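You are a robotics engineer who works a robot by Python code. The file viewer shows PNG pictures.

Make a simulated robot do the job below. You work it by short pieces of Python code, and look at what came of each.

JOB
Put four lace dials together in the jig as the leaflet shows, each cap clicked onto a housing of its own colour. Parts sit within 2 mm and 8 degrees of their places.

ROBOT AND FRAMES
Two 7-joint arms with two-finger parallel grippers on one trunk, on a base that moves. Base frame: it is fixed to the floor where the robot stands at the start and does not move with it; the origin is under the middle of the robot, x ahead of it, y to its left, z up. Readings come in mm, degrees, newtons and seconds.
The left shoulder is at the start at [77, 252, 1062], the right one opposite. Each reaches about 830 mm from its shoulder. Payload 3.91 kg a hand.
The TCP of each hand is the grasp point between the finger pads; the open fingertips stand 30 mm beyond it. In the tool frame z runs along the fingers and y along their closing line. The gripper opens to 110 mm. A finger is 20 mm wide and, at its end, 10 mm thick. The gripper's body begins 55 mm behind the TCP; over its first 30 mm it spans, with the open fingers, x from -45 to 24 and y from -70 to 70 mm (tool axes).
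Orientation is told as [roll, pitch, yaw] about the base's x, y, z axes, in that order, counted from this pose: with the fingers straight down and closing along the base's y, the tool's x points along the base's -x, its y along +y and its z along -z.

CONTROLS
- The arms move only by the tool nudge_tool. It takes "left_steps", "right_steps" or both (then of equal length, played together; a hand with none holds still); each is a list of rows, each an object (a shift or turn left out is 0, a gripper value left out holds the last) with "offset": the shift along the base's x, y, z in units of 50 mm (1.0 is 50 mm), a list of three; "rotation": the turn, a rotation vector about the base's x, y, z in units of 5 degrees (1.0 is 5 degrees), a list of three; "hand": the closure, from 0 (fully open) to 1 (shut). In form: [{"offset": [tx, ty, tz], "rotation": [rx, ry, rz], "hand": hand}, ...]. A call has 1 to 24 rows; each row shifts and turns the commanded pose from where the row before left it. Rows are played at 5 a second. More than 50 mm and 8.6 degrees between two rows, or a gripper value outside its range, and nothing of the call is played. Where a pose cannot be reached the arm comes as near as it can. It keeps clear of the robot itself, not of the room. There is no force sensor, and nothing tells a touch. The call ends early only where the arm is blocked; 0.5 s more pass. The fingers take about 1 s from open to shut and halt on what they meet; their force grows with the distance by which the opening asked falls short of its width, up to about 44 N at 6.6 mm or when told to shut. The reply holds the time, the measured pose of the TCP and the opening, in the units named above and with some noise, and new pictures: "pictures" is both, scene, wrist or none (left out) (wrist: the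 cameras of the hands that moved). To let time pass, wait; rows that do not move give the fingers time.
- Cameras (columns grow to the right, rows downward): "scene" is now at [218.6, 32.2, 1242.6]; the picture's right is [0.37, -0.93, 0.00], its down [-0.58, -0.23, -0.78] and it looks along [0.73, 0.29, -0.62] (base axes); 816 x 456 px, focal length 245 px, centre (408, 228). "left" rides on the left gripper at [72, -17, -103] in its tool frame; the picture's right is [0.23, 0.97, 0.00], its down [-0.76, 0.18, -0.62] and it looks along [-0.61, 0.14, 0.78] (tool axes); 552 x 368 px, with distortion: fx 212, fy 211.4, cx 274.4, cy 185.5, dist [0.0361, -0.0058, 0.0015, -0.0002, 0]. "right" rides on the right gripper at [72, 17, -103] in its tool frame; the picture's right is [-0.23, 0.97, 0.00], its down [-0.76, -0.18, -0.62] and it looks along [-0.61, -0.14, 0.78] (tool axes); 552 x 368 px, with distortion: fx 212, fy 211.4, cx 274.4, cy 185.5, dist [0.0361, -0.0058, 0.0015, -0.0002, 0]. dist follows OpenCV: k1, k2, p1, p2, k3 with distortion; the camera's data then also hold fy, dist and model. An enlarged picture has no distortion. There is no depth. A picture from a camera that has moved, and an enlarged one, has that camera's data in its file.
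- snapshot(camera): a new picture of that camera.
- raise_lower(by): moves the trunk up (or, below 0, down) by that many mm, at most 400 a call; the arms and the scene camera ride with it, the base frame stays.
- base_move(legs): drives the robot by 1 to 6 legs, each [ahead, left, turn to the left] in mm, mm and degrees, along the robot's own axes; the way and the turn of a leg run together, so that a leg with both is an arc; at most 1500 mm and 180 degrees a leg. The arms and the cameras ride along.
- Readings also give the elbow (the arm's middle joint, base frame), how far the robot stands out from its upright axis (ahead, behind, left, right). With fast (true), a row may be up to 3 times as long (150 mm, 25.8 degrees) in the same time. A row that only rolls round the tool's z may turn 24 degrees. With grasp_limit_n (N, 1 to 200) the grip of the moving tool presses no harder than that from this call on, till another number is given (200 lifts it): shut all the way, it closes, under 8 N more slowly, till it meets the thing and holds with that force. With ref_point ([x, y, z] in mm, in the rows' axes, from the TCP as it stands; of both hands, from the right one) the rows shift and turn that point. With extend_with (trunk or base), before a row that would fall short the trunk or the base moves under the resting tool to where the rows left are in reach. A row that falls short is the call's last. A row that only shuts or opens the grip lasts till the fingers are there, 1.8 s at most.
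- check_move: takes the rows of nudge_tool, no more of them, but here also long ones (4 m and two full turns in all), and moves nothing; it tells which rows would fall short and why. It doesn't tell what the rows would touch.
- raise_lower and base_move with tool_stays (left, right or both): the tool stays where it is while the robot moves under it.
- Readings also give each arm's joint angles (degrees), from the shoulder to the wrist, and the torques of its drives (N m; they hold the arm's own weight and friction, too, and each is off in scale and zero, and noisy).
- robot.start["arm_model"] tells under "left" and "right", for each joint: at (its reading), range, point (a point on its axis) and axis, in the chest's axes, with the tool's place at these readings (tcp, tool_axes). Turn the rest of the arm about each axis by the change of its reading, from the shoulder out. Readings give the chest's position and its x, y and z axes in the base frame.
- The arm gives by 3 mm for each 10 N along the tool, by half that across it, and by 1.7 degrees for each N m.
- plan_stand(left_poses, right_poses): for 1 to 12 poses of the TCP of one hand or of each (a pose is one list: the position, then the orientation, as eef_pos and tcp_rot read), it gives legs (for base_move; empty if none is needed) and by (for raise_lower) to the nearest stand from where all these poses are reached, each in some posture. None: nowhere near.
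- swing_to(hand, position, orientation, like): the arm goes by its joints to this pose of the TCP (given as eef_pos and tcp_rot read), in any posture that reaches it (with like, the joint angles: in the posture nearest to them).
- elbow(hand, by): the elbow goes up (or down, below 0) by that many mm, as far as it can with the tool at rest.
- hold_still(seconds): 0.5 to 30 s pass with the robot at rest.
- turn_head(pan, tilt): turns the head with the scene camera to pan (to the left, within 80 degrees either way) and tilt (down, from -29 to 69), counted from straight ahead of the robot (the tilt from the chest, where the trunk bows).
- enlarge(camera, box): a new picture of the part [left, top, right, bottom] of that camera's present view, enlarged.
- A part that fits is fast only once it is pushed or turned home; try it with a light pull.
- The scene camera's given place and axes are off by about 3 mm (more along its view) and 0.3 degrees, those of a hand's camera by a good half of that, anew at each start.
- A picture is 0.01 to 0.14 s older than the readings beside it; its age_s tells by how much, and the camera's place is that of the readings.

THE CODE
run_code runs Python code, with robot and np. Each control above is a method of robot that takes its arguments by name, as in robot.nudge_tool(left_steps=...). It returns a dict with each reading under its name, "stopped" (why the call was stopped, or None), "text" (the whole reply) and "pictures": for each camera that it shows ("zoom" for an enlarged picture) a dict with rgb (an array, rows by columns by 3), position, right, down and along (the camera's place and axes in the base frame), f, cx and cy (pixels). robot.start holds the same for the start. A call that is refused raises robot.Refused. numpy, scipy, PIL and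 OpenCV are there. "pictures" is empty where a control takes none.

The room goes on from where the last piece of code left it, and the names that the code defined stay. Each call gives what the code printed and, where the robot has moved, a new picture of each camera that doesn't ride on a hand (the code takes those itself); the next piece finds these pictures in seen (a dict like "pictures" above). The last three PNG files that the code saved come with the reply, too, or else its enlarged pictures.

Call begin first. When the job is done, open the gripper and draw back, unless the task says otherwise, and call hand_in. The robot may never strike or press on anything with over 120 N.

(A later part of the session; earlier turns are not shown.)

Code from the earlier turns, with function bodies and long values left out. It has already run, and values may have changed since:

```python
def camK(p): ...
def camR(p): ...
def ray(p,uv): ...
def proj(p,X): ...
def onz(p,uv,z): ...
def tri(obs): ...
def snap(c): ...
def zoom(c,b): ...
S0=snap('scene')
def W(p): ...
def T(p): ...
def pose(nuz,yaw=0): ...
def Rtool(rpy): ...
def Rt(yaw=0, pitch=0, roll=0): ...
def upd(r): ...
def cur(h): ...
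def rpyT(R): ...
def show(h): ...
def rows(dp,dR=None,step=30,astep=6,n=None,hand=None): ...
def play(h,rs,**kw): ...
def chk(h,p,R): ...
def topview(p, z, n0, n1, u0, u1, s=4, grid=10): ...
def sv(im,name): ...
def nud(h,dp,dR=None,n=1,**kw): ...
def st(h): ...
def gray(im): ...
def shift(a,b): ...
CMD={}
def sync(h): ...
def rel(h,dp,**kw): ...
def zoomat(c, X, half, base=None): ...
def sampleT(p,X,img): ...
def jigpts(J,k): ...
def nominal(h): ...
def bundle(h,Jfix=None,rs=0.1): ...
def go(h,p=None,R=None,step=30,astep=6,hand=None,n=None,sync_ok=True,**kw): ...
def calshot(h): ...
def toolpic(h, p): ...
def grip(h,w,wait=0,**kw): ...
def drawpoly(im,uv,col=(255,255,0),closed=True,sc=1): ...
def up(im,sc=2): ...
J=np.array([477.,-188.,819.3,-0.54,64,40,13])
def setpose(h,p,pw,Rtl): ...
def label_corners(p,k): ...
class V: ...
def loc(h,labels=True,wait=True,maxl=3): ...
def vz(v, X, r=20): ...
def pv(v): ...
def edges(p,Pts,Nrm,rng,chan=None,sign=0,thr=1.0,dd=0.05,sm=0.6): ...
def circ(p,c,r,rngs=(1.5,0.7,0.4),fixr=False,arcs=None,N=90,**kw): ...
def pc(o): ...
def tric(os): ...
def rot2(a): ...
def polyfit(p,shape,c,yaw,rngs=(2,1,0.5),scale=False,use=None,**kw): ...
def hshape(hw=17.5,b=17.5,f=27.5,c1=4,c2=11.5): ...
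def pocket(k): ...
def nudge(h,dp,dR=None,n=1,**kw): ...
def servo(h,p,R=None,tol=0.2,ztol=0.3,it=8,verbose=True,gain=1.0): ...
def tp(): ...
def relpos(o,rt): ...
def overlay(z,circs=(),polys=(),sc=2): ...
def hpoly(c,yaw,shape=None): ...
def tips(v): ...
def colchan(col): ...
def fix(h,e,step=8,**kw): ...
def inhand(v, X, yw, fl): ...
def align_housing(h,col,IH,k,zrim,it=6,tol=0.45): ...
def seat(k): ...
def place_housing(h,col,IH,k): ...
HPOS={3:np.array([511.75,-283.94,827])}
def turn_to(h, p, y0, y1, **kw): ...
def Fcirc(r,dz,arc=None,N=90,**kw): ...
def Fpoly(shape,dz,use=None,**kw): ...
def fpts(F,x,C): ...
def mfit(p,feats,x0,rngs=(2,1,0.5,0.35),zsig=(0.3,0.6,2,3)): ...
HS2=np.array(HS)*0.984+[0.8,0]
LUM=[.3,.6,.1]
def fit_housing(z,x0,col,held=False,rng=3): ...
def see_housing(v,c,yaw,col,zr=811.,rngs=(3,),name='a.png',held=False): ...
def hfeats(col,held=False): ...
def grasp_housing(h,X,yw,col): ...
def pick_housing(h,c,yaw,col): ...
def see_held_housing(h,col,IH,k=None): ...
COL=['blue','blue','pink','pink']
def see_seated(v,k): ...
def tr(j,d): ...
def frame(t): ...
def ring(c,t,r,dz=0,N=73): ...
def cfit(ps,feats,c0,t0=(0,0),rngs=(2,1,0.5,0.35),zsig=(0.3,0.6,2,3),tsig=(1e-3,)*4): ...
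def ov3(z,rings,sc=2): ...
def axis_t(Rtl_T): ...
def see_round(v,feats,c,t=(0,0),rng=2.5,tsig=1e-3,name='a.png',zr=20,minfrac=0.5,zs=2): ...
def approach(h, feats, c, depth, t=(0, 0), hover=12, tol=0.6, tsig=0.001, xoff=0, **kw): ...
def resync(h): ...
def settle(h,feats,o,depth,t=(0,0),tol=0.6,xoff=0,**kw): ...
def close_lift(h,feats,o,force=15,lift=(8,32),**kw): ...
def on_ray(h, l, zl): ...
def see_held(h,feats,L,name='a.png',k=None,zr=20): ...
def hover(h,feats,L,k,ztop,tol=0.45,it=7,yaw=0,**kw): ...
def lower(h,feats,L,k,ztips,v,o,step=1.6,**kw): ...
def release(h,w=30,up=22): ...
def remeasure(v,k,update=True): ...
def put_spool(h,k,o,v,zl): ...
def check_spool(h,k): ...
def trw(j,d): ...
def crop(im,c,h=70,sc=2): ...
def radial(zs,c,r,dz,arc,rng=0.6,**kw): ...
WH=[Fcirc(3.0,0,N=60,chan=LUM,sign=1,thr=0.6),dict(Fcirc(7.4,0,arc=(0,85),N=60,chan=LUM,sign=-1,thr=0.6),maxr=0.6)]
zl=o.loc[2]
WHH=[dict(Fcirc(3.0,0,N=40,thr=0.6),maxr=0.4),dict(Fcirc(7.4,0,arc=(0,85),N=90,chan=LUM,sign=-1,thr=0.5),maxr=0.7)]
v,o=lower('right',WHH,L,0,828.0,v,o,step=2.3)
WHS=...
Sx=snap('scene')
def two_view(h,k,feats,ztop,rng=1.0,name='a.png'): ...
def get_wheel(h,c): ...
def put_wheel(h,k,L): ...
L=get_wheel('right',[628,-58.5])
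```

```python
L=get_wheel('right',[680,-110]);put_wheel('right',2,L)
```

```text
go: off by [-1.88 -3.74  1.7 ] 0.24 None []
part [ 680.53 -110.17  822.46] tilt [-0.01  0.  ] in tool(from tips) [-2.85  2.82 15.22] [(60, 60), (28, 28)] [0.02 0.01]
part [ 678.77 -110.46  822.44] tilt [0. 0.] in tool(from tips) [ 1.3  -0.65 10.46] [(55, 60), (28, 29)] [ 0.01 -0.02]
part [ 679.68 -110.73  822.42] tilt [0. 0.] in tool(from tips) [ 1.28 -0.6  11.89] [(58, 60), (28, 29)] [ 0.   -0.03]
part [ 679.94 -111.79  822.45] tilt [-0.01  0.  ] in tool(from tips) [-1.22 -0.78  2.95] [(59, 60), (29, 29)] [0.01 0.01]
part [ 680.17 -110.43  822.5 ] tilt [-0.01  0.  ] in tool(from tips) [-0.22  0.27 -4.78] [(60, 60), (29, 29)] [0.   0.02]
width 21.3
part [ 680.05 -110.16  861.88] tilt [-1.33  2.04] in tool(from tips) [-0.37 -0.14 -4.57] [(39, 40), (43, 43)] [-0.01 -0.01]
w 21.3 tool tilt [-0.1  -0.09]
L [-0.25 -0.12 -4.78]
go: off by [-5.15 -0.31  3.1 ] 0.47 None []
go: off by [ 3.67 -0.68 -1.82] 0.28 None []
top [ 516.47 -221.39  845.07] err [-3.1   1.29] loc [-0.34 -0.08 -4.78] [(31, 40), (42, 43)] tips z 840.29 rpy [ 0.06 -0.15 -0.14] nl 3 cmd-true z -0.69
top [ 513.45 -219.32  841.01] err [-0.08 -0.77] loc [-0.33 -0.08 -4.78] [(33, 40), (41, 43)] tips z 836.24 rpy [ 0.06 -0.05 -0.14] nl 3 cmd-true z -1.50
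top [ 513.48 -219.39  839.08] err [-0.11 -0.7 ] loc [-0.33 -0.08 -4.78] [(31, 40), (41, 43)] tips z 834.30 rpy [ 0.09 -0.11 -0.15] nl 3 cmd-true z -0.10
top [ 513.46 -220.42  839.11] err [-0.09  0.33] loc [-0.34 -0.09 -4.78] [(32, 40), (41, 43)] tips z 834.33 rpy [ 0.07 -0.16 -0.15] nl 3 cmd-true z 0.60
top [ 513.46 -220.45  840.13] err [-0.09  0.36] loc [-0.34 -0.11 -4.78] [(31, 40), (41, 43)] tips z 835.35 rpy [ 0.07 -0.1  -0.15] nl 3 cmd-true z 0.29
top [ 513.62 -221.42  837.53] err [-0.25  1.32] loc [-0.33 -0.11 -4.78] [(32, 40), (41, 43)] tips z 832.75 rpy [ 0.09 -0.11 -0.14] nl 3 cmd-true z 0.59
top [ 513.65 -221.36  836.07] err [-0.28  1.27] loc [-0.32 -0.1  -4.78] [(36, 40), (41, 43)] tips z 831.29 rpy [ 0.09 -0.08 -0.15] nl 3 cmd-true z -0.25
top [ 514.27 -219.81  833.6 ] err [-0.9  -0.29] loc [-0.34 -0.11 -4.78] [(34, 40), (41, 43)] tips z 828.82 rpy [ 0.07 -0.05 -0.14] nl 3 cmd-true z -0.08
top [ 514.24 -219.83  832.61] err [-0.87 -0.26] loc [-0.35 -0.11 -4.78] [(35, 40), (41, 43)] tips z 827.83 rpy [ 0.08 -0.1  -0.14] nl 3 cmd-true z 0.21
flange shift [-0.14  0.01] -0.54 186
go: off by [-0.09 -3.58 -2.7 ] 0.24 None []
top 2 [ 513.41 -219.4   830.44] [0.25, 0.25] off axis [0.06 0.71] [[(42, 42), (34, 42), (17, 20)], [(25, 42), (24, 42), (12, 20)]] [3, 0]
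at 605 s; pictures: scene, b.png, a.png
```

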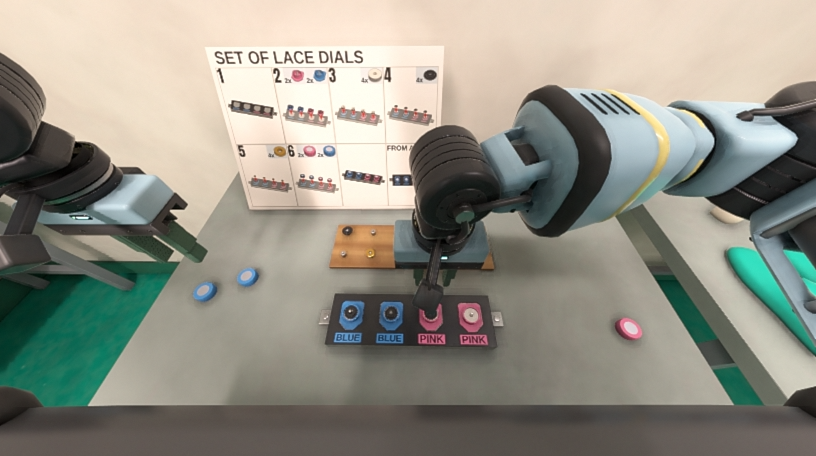

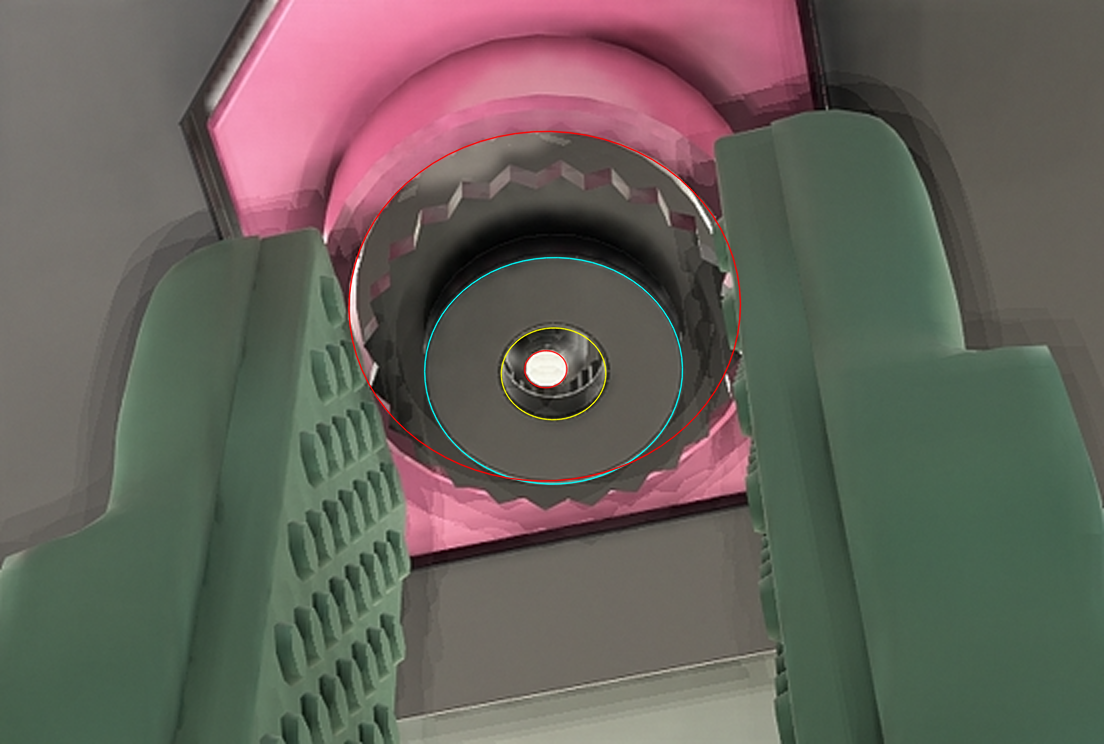

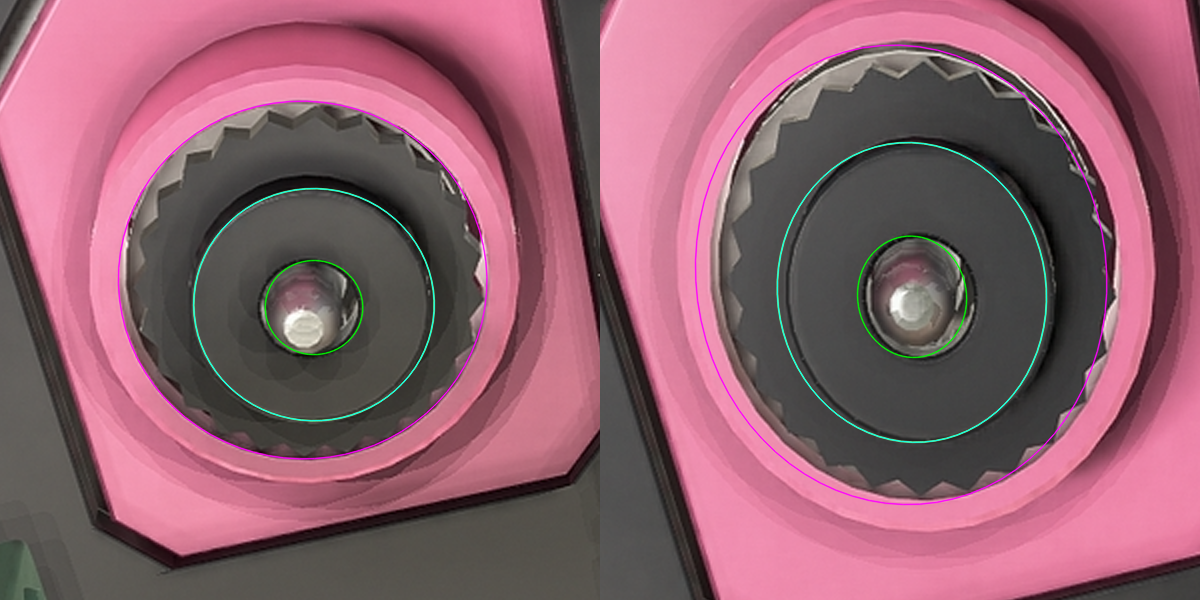

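```python
L=get_wheel('right',[680.5,-58.5]);put_wheel('right',3,L)
```

```text
go: off by [2.67 0.52 3.8 ] 0.44 None []
part [680.64 -57.94 822.45] tilt [-0.01  0.  ] in tool(from tips) [-1.34 -2.86 13.  ] [(39, 60), (27, 28)] [ 0.15 -0.04]
part [680.64 -59.02 822.47] tilt [-0.01  0.  ] in tool(from tips) [-0.01  0.27 10.28] [(33, 60), (28, 29)] [ 0.14 -0.03]
part [680.7  -58.44 822.5 ] tilt [-0.01  0.  ] in tool(from tips) [ 0.73 -0.63  1.54] [(37, 60), (27, 28)] [ 0.11 -0.06]
part [680.45 -58.09 822.53] tilt [-0.01  0.  ] in tool(from tips) [ 0.12 -0.6  -3.64] [(38, 60), (28, 28)] [ 0.13 -0.06]
part [680.64 -58.87 822.63] tilt [-0.02  0.01] in tool(from tips) [-1.43 -0.66 -3.62] [(37, 60), (29, 29)] [ 0.17 -0.02]
part [679.93 -59.51 822.66] tilt [-0.01  0.  ] in tool(from tips) [ 0.14  0.51 -4.66] [(39, 60), (28, 29)] [ 0.14 -0.03]
width 21.4
part [682.06 -58.62 861.68] tilt [-1.65  0.86] in tool(from tips) [-0.36 -0.17 -4.44] [(39, 40), (43, 43)] [-0.01 -0.02]
w 21.4 tool tilt [0.16 0.25]
L [-0.23 -0.14 -4.66]
top [ 510.55 -287.12  846.53] err [0.82 3.05] loc [-0.29 -0.15 -4.66] [(34, 40), (42, 43)] tips z 841.88 rpy [ 0.01 -0.27  0.07] nl 3 cmd-true z -0.34
top [ 511.55 -284.14  840.18] err [-0.18  0.07] loc [-0.3  -0.15 -4.66] [(38, 40), (41, 43)] tips z 835.53 rpy [-0.   -0.28  0.07] nl 3 cmd-true z -0.32
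top [ 511.5  -283.67  837.74] err [-0.13 -0.4 ] loc [-0.32 -0.15 -4.66] [(38, 40), (42, 43)] tips z 833.08 rpy [-0.03 -0.34  0.06] nl 3 cmd-true z -0.17
top [ 511.74 -283.    834.95] err [-0.37 -1.07] loc [-0.32 -0.21 -4.66] [(39, 40), (40, 43)] tips z 830.29 rpy [-0.05 -0.36  0.06] nl 3 cmd-true z 0.32
top [ 511.71 -282.97  832.93] err [-0.34 -1.1 ] loc [-0.33 -0.18 -4.66] [(37, 40), (41, 43)] tips z 828.27 rpy [ 0.   -0.32  0.07] nl 3 cmd-true z 0.25
flange shift [0.38 0.33] -0.28 186
top 3 [ 512.22 -283.64  827.11] [0.04, 0.04] off axis [0.35 0.13] [[(40, 42), (39, 42), (19, 20)], [(5, 42), (13, 42), (8, 20)]] [2, 0]
at 633 s; pictures: scene, b.png, a.png
```

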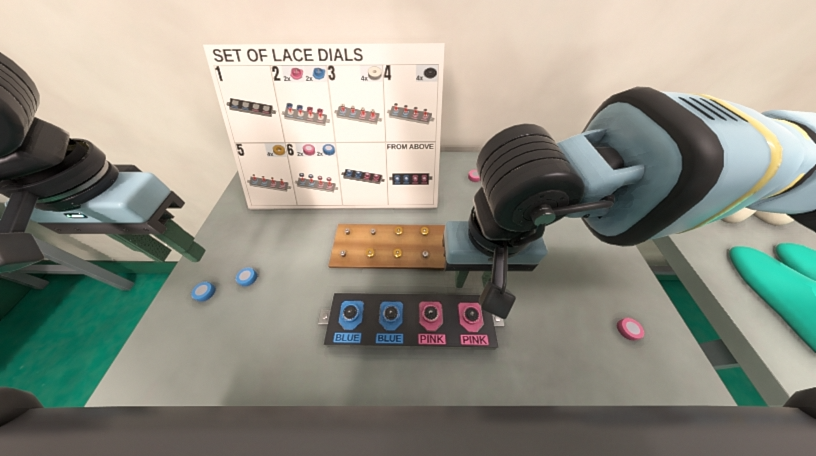

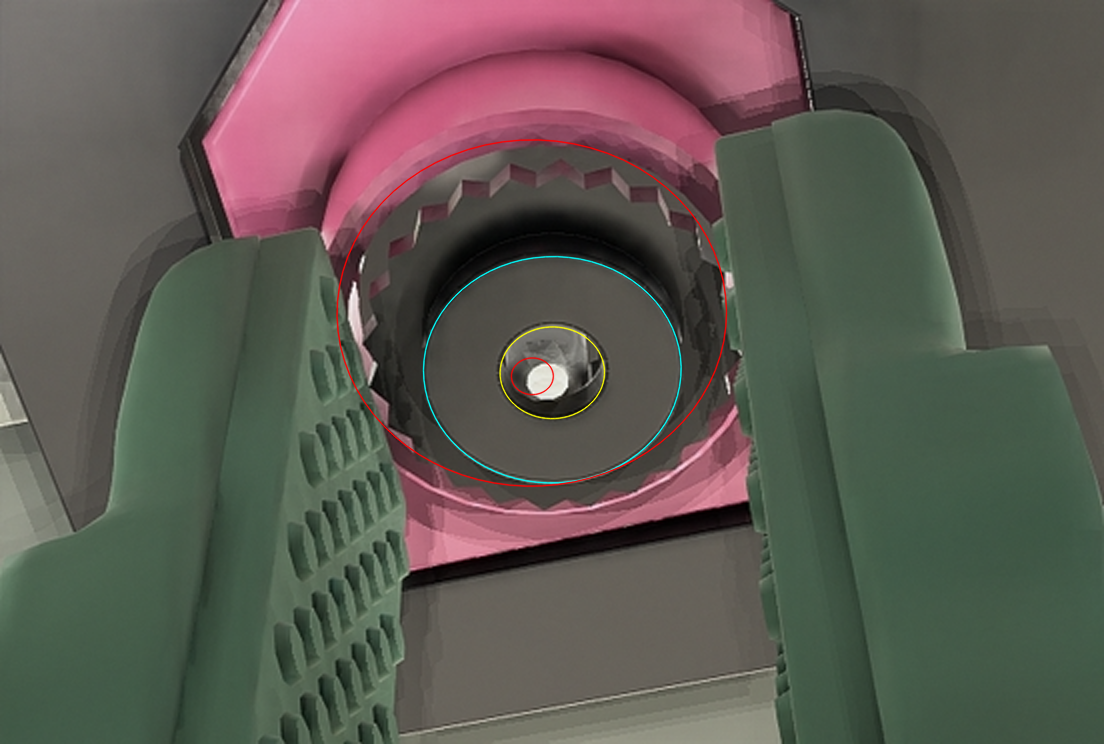

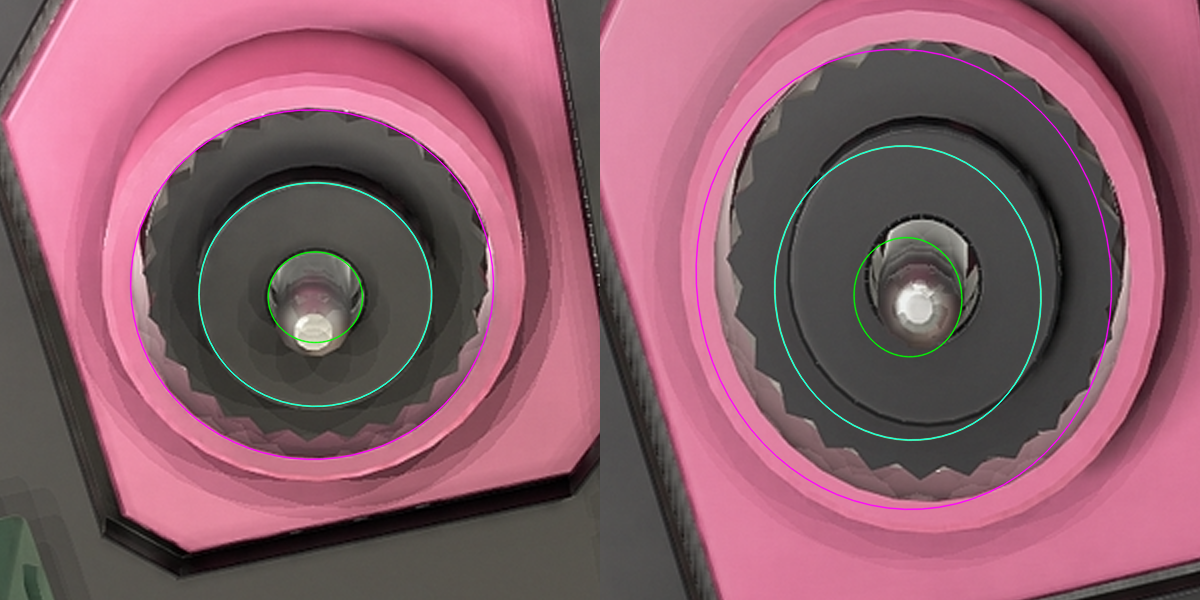

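```python
def multi(h,k,feats,ztop,yaws=(0,-55,55),zt=880,rng=1.2,upd_h=True):
    zs=[];nl=[]
    for y in yaws:
        go(h,[HPOS[k][0]-3,HPOS[k][1],zt],Rt(y),astep=8);v=loc(h);nl.append(v.nl)
        if v.nl==0: continue
        zs.append(vz(v,np.r_[HPOS[k][:2],ztop],18))
        if y==0 and upd_h:
            f=polyfit(vz(v,HPOS[k]-[0,0,3],30),HS2,[*HPOS[k][:2],818.5],J[3],chan=colchan(COL[k]),sign=-1,rngs=(1.2,0.6,0.4))
            print('  flange shift',f.c[:2]-HPOS[k][:2],round(f.yaw,2),f.n)
            if f.n>120: HPOS[k][:2]=f.c[:2]+[0.12,-0.03]
    o=cfit(zs,feats,[*HPOS[k][:2],ztop],rngs=(rng,.7,.5,.35),zsig=(1,2,3,3),tsig=(1e-3,.05,.1,.1))
    print(k,'top',o.c,'tilt',o.tilt,'off axis',o.c[:2]-HPOS[k][:2],'fit %d/%d'%(o.n,o.N),nl,'housing vs seat',HPOS[k][:2]-seat(k)[:2])
    return np.hstack([ov3(z,[ring(o.c,o.t,F['r'],F['dz']) for F in feats],sc=1)[16:356,106:446] for z in zs]+[np.zeros((340,340,3),np.uint8)]*(len(yaws)-len(zs))),o
grip('right',80)
ims=[multi('right',k,WHS,829)[0] for k in (3,2,1,0)]
sv(np.vstack(ims),'a.png')
```

```text
flange shift [-0.21  0.05] -0.3 186
3 top [ 511.31 -283.38  829.53] tilt [-1.17 -0.06] off axis [-0.48  0.37] fit 255/314 [3, 1, 1] housing vs seat [-0.45  0.47]
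  flange shift [-0.19  0.01] -0.51 186
2 top [ 513.8  -219.72  829.5 ] tilt [ 0.38 -2.29] off axis [0.52 0.41] fit 261/316 [3, 1, 1] housing vs seat [0.43 0.1 ]
  flange shift [-0.19  0.01] -0.57 185
1 top [ 512.68 -156.9   829.43] tilt [ 0.09 -2.36] off axis [-0.54 -0.09] fit 269/318 [3, 1, 1] housing vs seat [-0.24 -0.58]
  flange shift [-0.77 -0.09] -0.52 186
0 top [514.12 -92.77 829.51] tilt [ 0.46 -2.13] off axis [ 0.21 -0.49] fit 265/316 [3, 1, 1] housing vs seat [-0.15 -0.04]
at 666 s; pictures: scene, a.png
```

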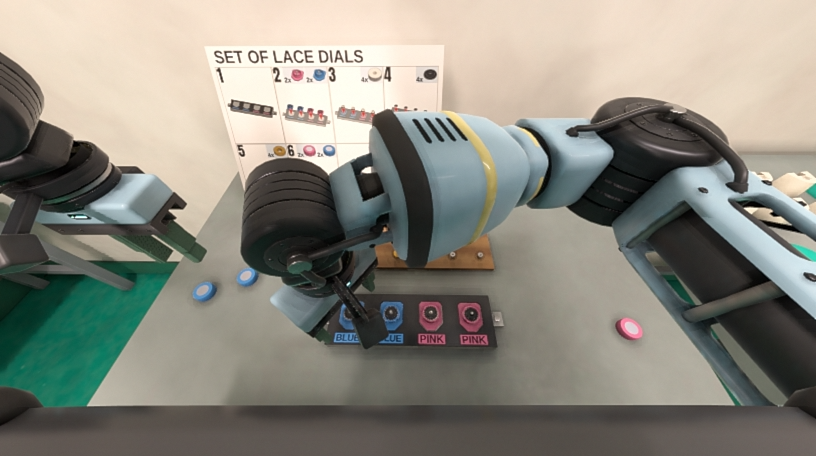

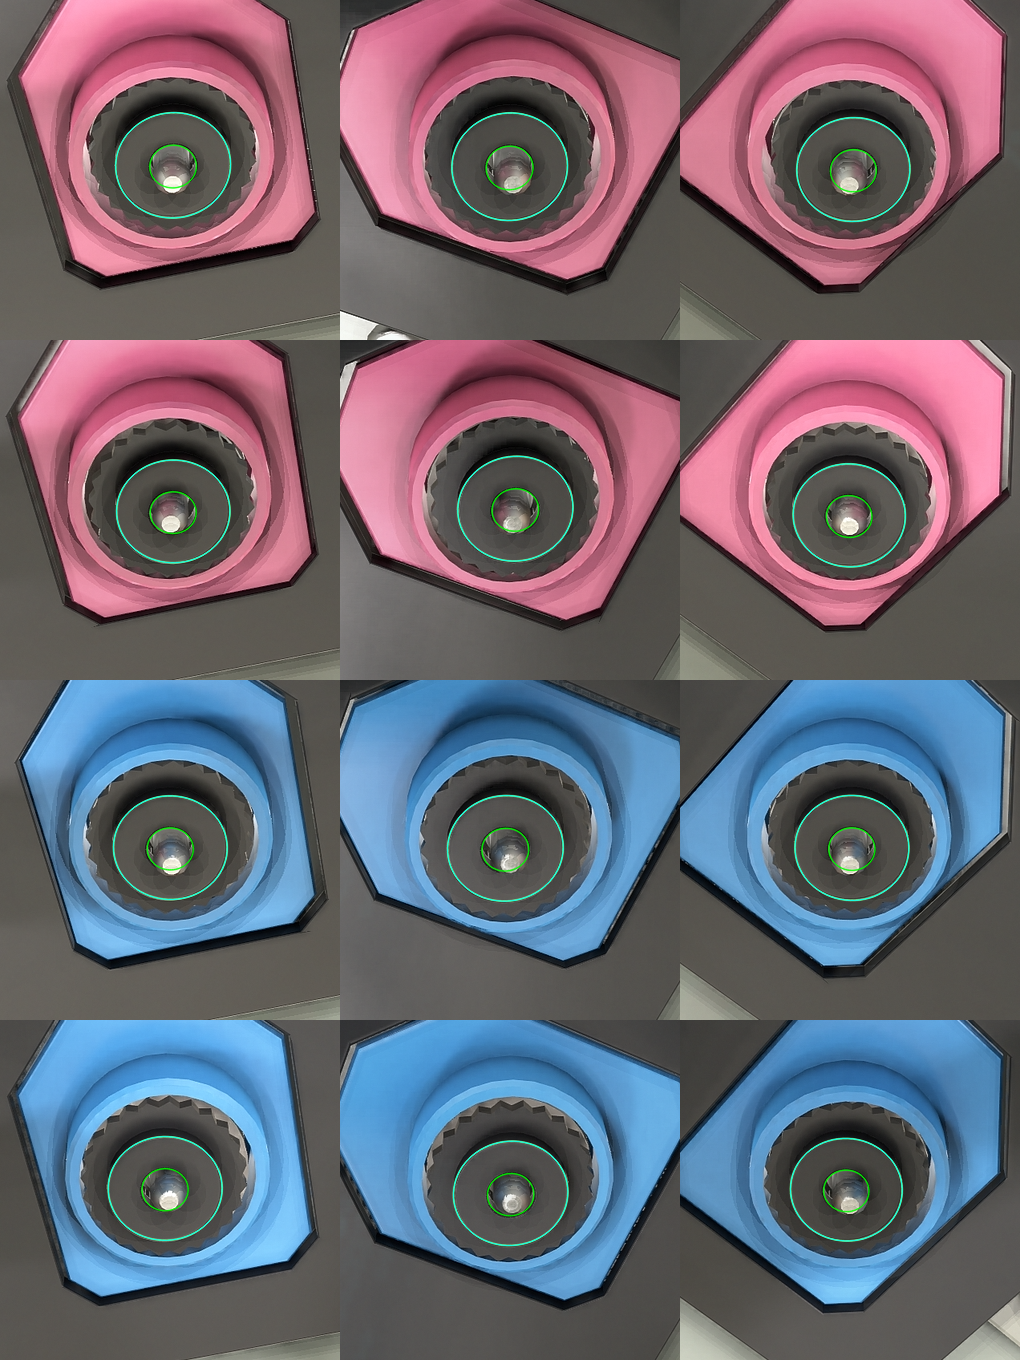

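```python
for k in range(4): HPOS[k][0]+=0.15
YEL=[.5,.5,-.6]
SG=[Fcirc(2.97,0,N=60,chan=YEL,sign=1,thr=0.6),dict(Fcirc(7.15,0,arc=(100,180),N=40,chan=YEL,sign=-1,thr=0.6),maxr=1.0)]
grip('right',24)
go('right',[540,-100,890],Rt(0));go('right',[627.5,-111,886]);go('right',[627.5,-111,865],step=15)
v,o=approach('right',SG,[627.7,-110.5,821.3],3.0,zs=0.15,rng=3,zr=14)
```

```text
go: off by [-1.25 -3.46 -2.9 ] 0.41 None []
part [ 628.09 -110.13  821.34] tilt [-0.  0.] in tool(from tips) [-0.57 -0.75 14.86] [(60, 60), (18, 18)] [-0.    0.02]
part [ 627.73 -110.22  821.37] tilt [-0.  0.] in tool(from tips) [ 0.51 -0.74 12.54] [(60, 60), (18, 18)] [-0.    0.02]
part [ 628.19 -109.85  821.34] tilt [ 0. -0.] in tool(from tips) [ 0.76 -0.47  1.78] [(60, 60), (18, 18)] [-0.01 -0.  ]
part [ 627.48 -110.52  821.34] tilt [0. 0.] in tool(from tips) [ 0.47 -0.51 -2.86] [(60, 60), (18, 18)] [-0.    0.01]
at 679 s; pictures: scene, a.png
```

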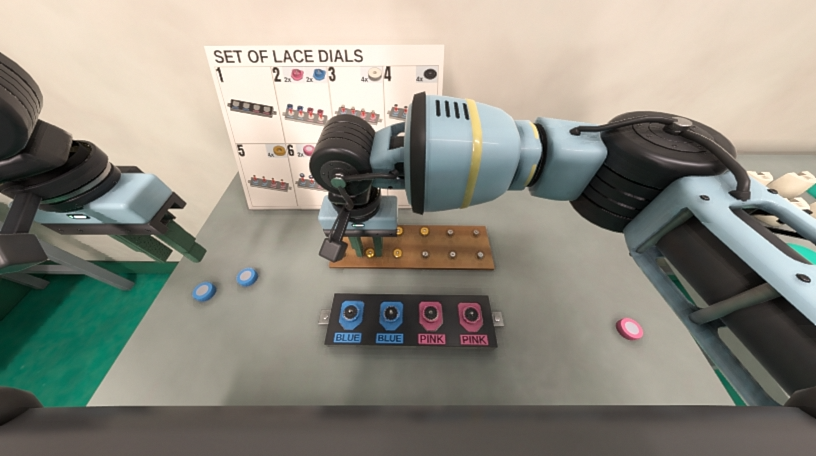

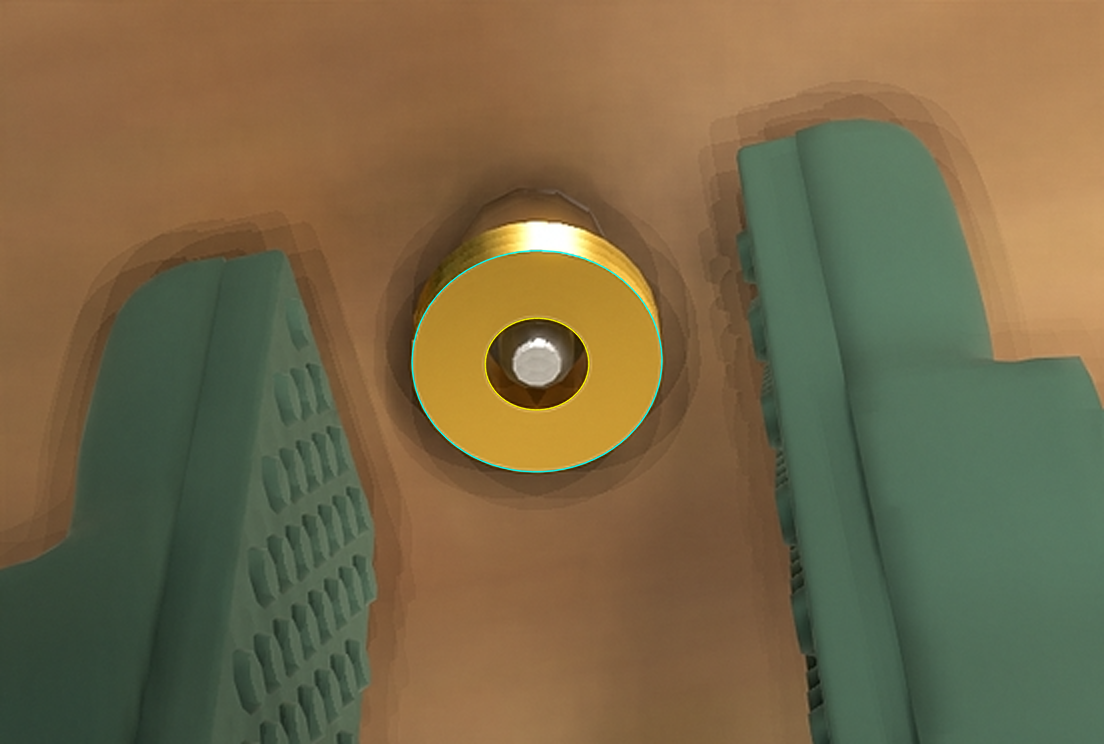

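```python
zl=o.loc[2];v,o=close_lift('right',SG,o,force=10,zs=0.3,minfrac=0.3,zr=14);sv(ov3(o.z,[ring(o.c,o.t,7.15),ring(o.c,o.t,2.97)]),'b.png')
L=on_ray('right',o.loc,zl);print(L)
go('right',CMD['right'][0]*[1,1,0]+[0,0,890])
v,o=hover('right',SG,L,0,833.4+3.2+2.5,zr=14)
```

```text
width 13.5
part [ 627.47 -109.27  862.51] tilt [ 0.01 -1.32] in tool(from tips) [ 0.38  0.   -2.85] [(59, 60), (16, 18)] [ 0. -0.]
w 13.5 tool tilt [-0.16 -0.36]
[ 0.39  0.   -2.86]
top [513.67 -93.31 844.93] err [0.39 1.03] loc [ 0.39  0.01 -2.86] [(59, 60), (17, 18)] tips z 842.07 rpy [-0.17 -0.15  0.16] nl 3 cmd-true z 0.17
top [514.99 -92.89 839.56] err [-0.94  0.61] loc [ 0.38  0.01 -2.86] [(60, 60), (17, 18)] tips z 836.70 rpy [-0.18 -0.11  0.16] nl 3 cmd-true z -0.28
top [515.04 -92.89 839.58] err [-0.98  0.62] loc [ 0.38  0.01 -2.86] [(60, 60), (17, 18)] tips z 836.72 rpy [-0.18 -0.11  0.15] nl 3 cmd-true z -0.60
top [514.01 -92.9  839.47] err [0.05 0.63] loc [ 0.39  0.01 -2.86] [(60, 60), (17, 18)] tips z 836.61 rpy [-0.25 -0.23  0.14] nl 3 cmd-true z -0.81
top [513.92 -91.83 838.6 ] err [ 0.14 -0.44] loc [ 0.39  0.01 -2.86] [(60, 60), (17, 18)] tips z 835.74 rpy [-0.18 -0.19  0.16] nl 3 cmd-true z -0.17
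at 691 s; pictures: scene, b.png, a.png
```

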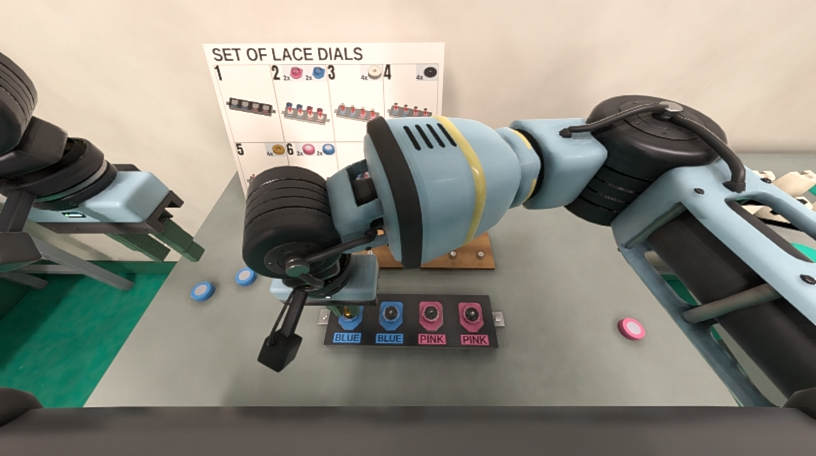

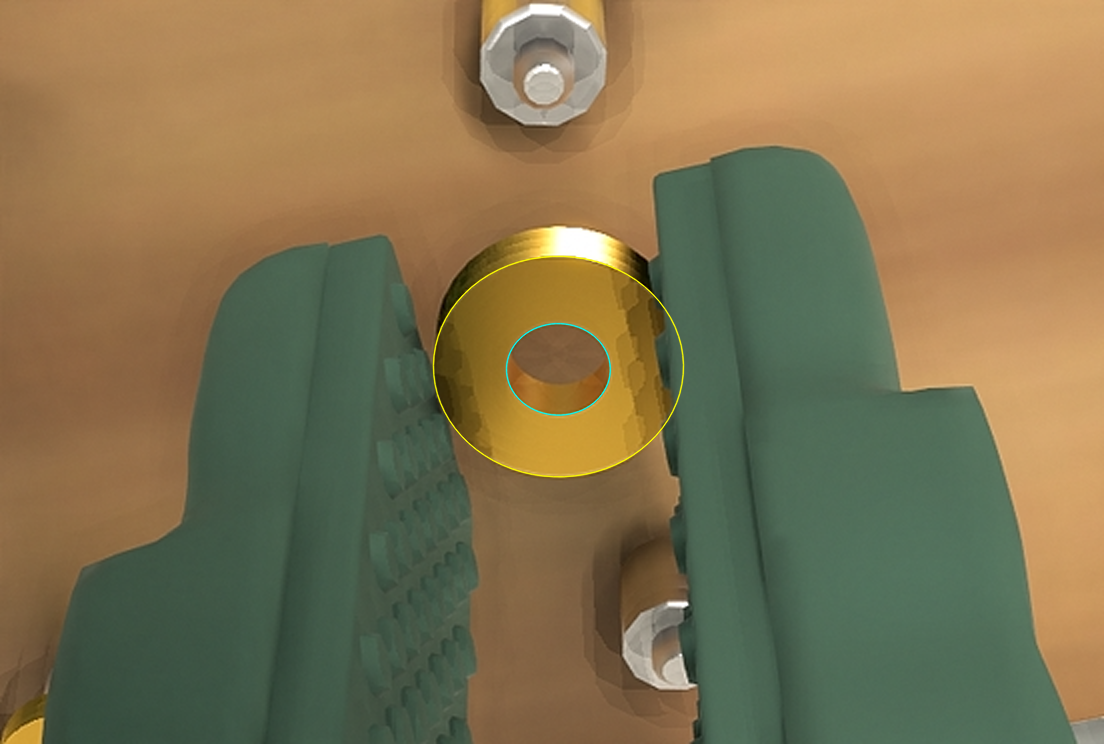

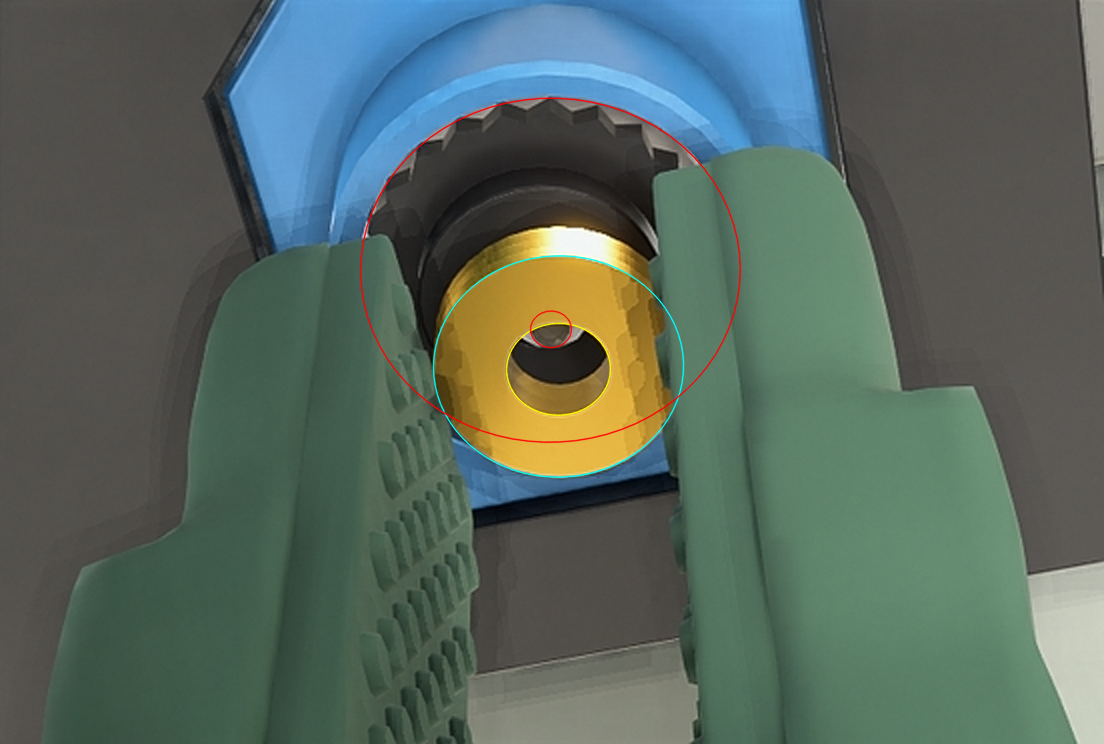

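```python
SGS=[Fcirc(2.97,0,arc=(0,110),N=60,chan=YEL,sign=1,thr=0.6),dict(Fcirc(7.15,0,arc=(100,180),N=60,chan=YEL,sign=-1,thr=0.6),maxr=1.0)]
v,o=lower('right',SG,L,0,833.0+L[2],v,o,step=2.0,zr=14);sv(o.im,'b.png')
if o.c[2]<834.0:
    release('right',24);im,o=multi('right',0,SGS,833,yaws=(0,-55),zt=878);sv(up(im),'a.png')
```

```text
top [513.95 -90.84 837.1 ] err [ 0.1  -1.44] loc [ 0.39  0.01 -2.86] [(59, 60), (17, 18)] tips z 834.24 rpy [-0.2  -0.21  0.15] nl 3 cmd-true z -0.67
top [513.94 -92.35 835.67] err [0.12 0.07] loc [ 0.39  0.01 -2.86] [(60, 60), (17, 18)] tips z 832.81 rpy [-0.18 -0.09  0.15] nl 3 cmd-true z -1.25
top [512.91 -92.35 833.67] err [1.15 0.07] loc [ 0.39  0.01 -2.86] [(60, 60), (17, 18)] tips z 830.81 rpy [-0.2  -0.15  0.16] nl 3 cmd-true z -1.24
top [513.91 -92.34 833.68] err [0.14 0.06] loc [ 0.39  0.01 -2.86] [(60, 60), (17, 18)] tips z 830.82 rpy [-0.2  -0.18  0.15] nl 3 cmd-true z -1.95
top [513.98 -92.38 832.75] err [0.08 0.11] loc [ 0.38  0.01 -2.86] [(60, 60), (17, 18)] tips z 829.90 rpy [-0.25 -0.12  0.15] nl 3 cmd-true z -1.73
  flange shift [-0.51 -0.02] -0.65 153
0 top [514.07 -92.35 832.92] tilt [-0.4   0.48] off axis [ 0.4  -0.03] fit 126/128 [3, 1] housing vs seat [-0.39 -0.1 ]
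at 702 s; pictures: scene, b.png, a.png
```

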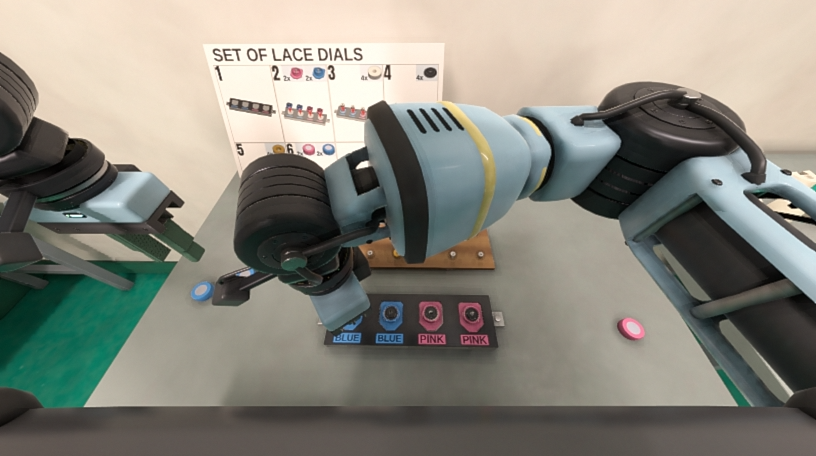

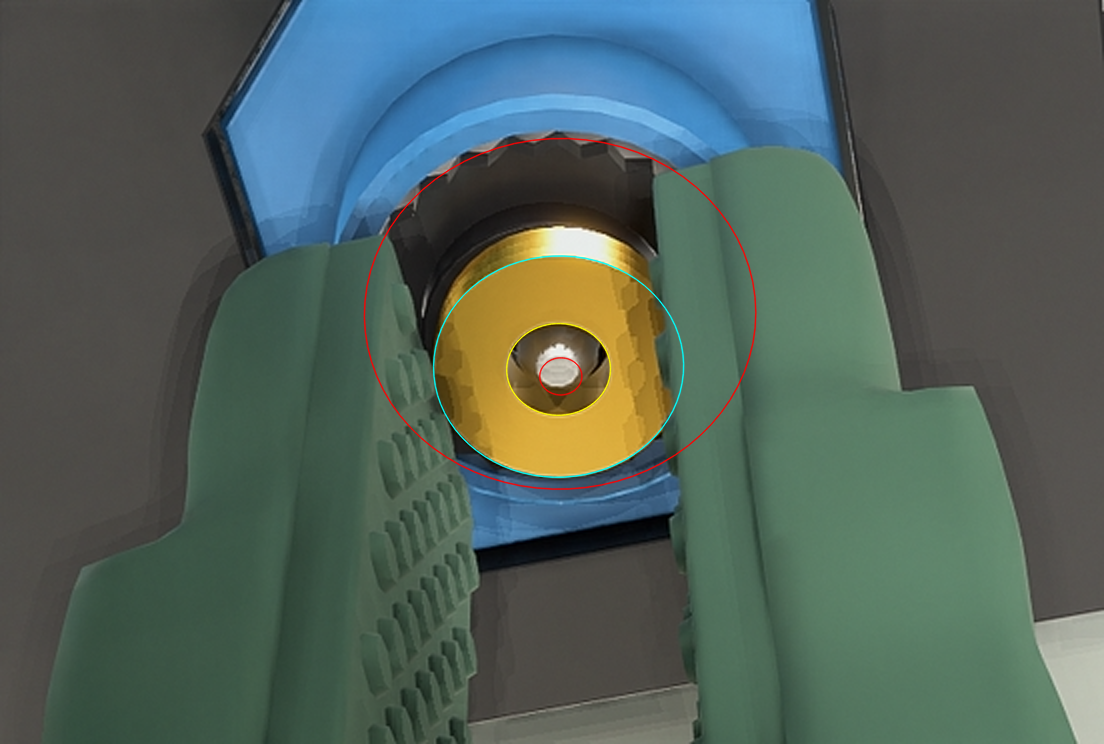

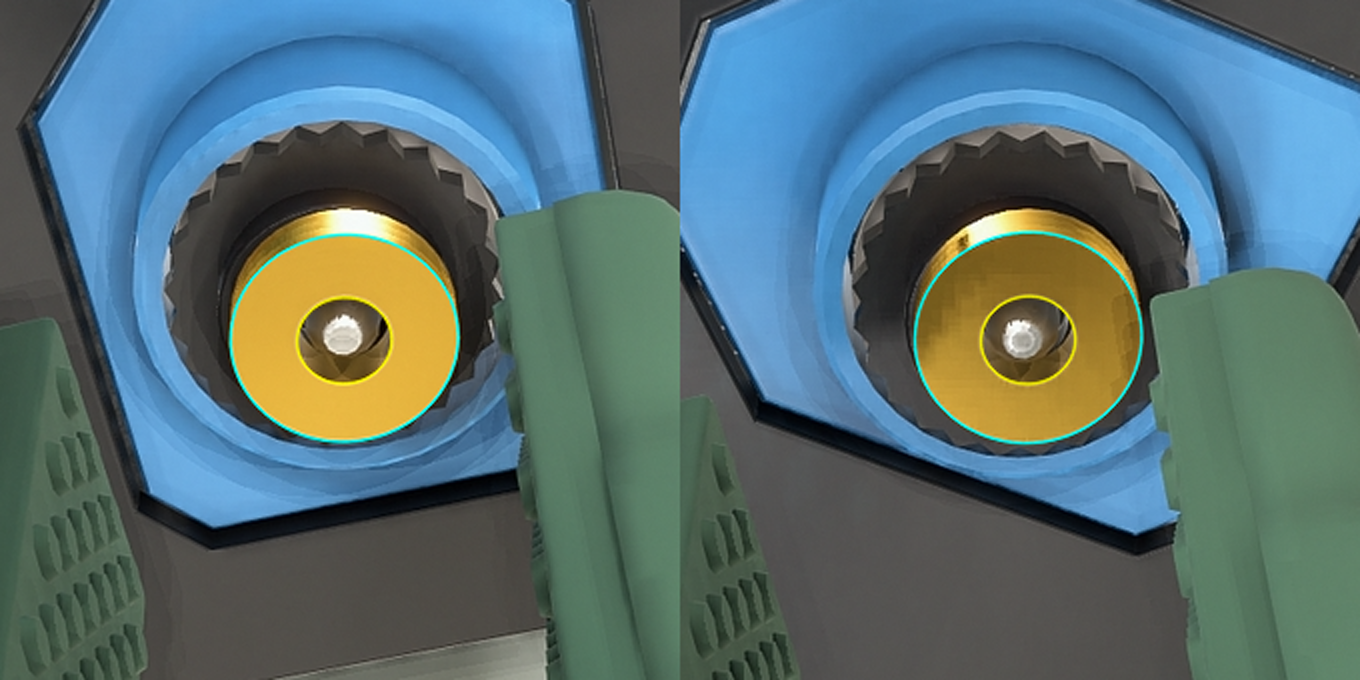

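```python
def get_spring(h,c):
    grip(h,24)
    go(h,CMD[h][0]*[1,1,0]+[0,0,888]);go(h,[c[0],c[1],886],Rt(0));go(h,[c[0],c[1],865],step=15)
    v,o=approach(h,SG,[c[0],c[1],821.3],3.0,zs=0.15,rng=3,zr=14)
    zl=o.loc[2];v,o=close_lift(h,SG,o,force=10,zs=0.3,minfrac=0.3,zr=14)
    L=on_ray(h,o.loc,zl);print('L',L);go(h,CMD[h][0]*[1,1,0]+[0,0,890]);return L
def put_spring(h,k,L):
    v,o=hover(h,SG,L,k,833.4+3.5+2.2,zr=14)
    v,o=lower(h,SG,L,k,max(833.1+L[2],829.8),v,o,step=2.0,zr=14);sv(o.im,'b.png')
    if o.c[2]<834.4:
        release(h,24);im,o=multi(h,k,SGS,833,yaws=(0,-55),zt=878);sv(up(im),'a.png');return o
    print('NOT RELEASED')
L=get_spring('right',[627.3,-163]);put_spring('right',1,L)
```

```text
go: off by [-0.3  -1.84  4.1 ] 0.28 None []
part [ 627.06 -162.09  821.41] tilt [-0.01  0.  ] in tool(from tips) [ 0.18  0.81 11.65] [(60, 60), (18, 18)] [0.01 0.04]
part [ 627.41 -162.64  821.51] tilt [-0.01  0.  ] in tool(from tips) [ 0.97 -0.05  1.71] [(60, 60), (18, 18)] [0.01 0.04]
part [ 626.59 -161.7   821.45] tilt [ 0.01 -0.  ] in tool(from tips) [ 0.61  0.12 -3.38] [(60, 60), (18, 18)] [-0.02 -0.01]
part [ 626.61 -161.71  821.4 ] tilt [ 0.01 -0.  ] in tool(from tips) [ 0.59  0.11 -3.32] [(60, 60), (18, 18)] [-0.01 -0.  ]
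width 13.6
part [ 626.04 -160.63  861.35] tilt [ 0.27 -0.74] in tool(from tips) [ 0.49  0.08 -3.25] [(59, 60), (15, 18)] [-0.01  0.  ]
w 13.6 tool tilt [-0.28  0.1 ]
L [ 0.53  0.08 -3.32]
top [ 512.65 -157.67  844.92] err [0.72 0.86] loc [ 0.54  0.09 -3.32] [(58, 60), (17, 18)] tips z 841.60 rpy [-0.08  0.3   0.21] nl 3 cmd-true z 0.18
top [ 513.6  -157.67  839.98] err [-0.23  0.85] loc [ 0.54  0.09 -3.32] [(60, 60), (17, 18)] tips z 836.66 rpy [-0.07  0.2   0.2 ] nl 3 cmd-true z -0.71
top [ 513.73 -157.65  838.51] err [-0.37  0.83] loc [ 0.54  0.09 -3.32] [(60, 60), (17, 18)] tips z 835.19 rpy [-0.09  0.29  0.21] nl 3 cmd-true z 0.19
top [ 513.72 -156.59  839.54] err [-0.36 -0.22] loc [ 0.54  0.09 -3.32] [(60, 60), (17, 18)] tips z 836.21 rpy [-0.06  0.29  0.22] nl 3 cmd-true z -0.45
top [ 513.68 -156.61  837.53] err [-0.31 -0.2 ] loc [ 0.54  0.09 -3.32] [(60, 60), (17, 18)] tips z 834.21 rpy [-0.08  0.26  0.21] nl 3 cmd-true z -0.45
top [ 513.3  -156.65  834.96] err [ 0.06 -0.16] loc [ 0.55  0.09 -3.32] [(60, 60), (17, 18)] tips z 831.64 rpy [-0.1   0.36  0.2 ] nl 3 cmd-true z 0.13
top [ 513.29 -156.71  834.05] err [ 0.07 -0.1 ] loc [ 0.55  0.09 -3.32] [(60, 60), (17, 18)] tips z 830.73 rpy [-0.05  0.27  0.21] nl 3 cmd-true z -0.80
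top [ 513.27 -156.67  834.04] err [ 0.09 -0.14] loc [ 0.55  0.09 -3.32] [(60, 60), (17, 18)] tips z 830.72 rpy [-0.06  0.3   0.22] nl 3 cmd-true z -1.72
top [ 513.33 -156.64  833.26] err [ 0.03 -0.18] loc [ 0.5   0.09 -3.32] [(60, 60), (17, 18)] tips z 829.94 rpy [-0.03  0.23  0.23] nl 3 cmd-true z -1.85
  flange shift [-0.21  0.06] -0.62 153
1 top [ 513.74 -156.72  832.97] tilt [-0.4   0.31] off axis [0.47 0.06] fit 126/126 [3, 1] housing vs seat [-0.17 -0.55]
at 731 s; pictures: scene, b.png, a.png
```

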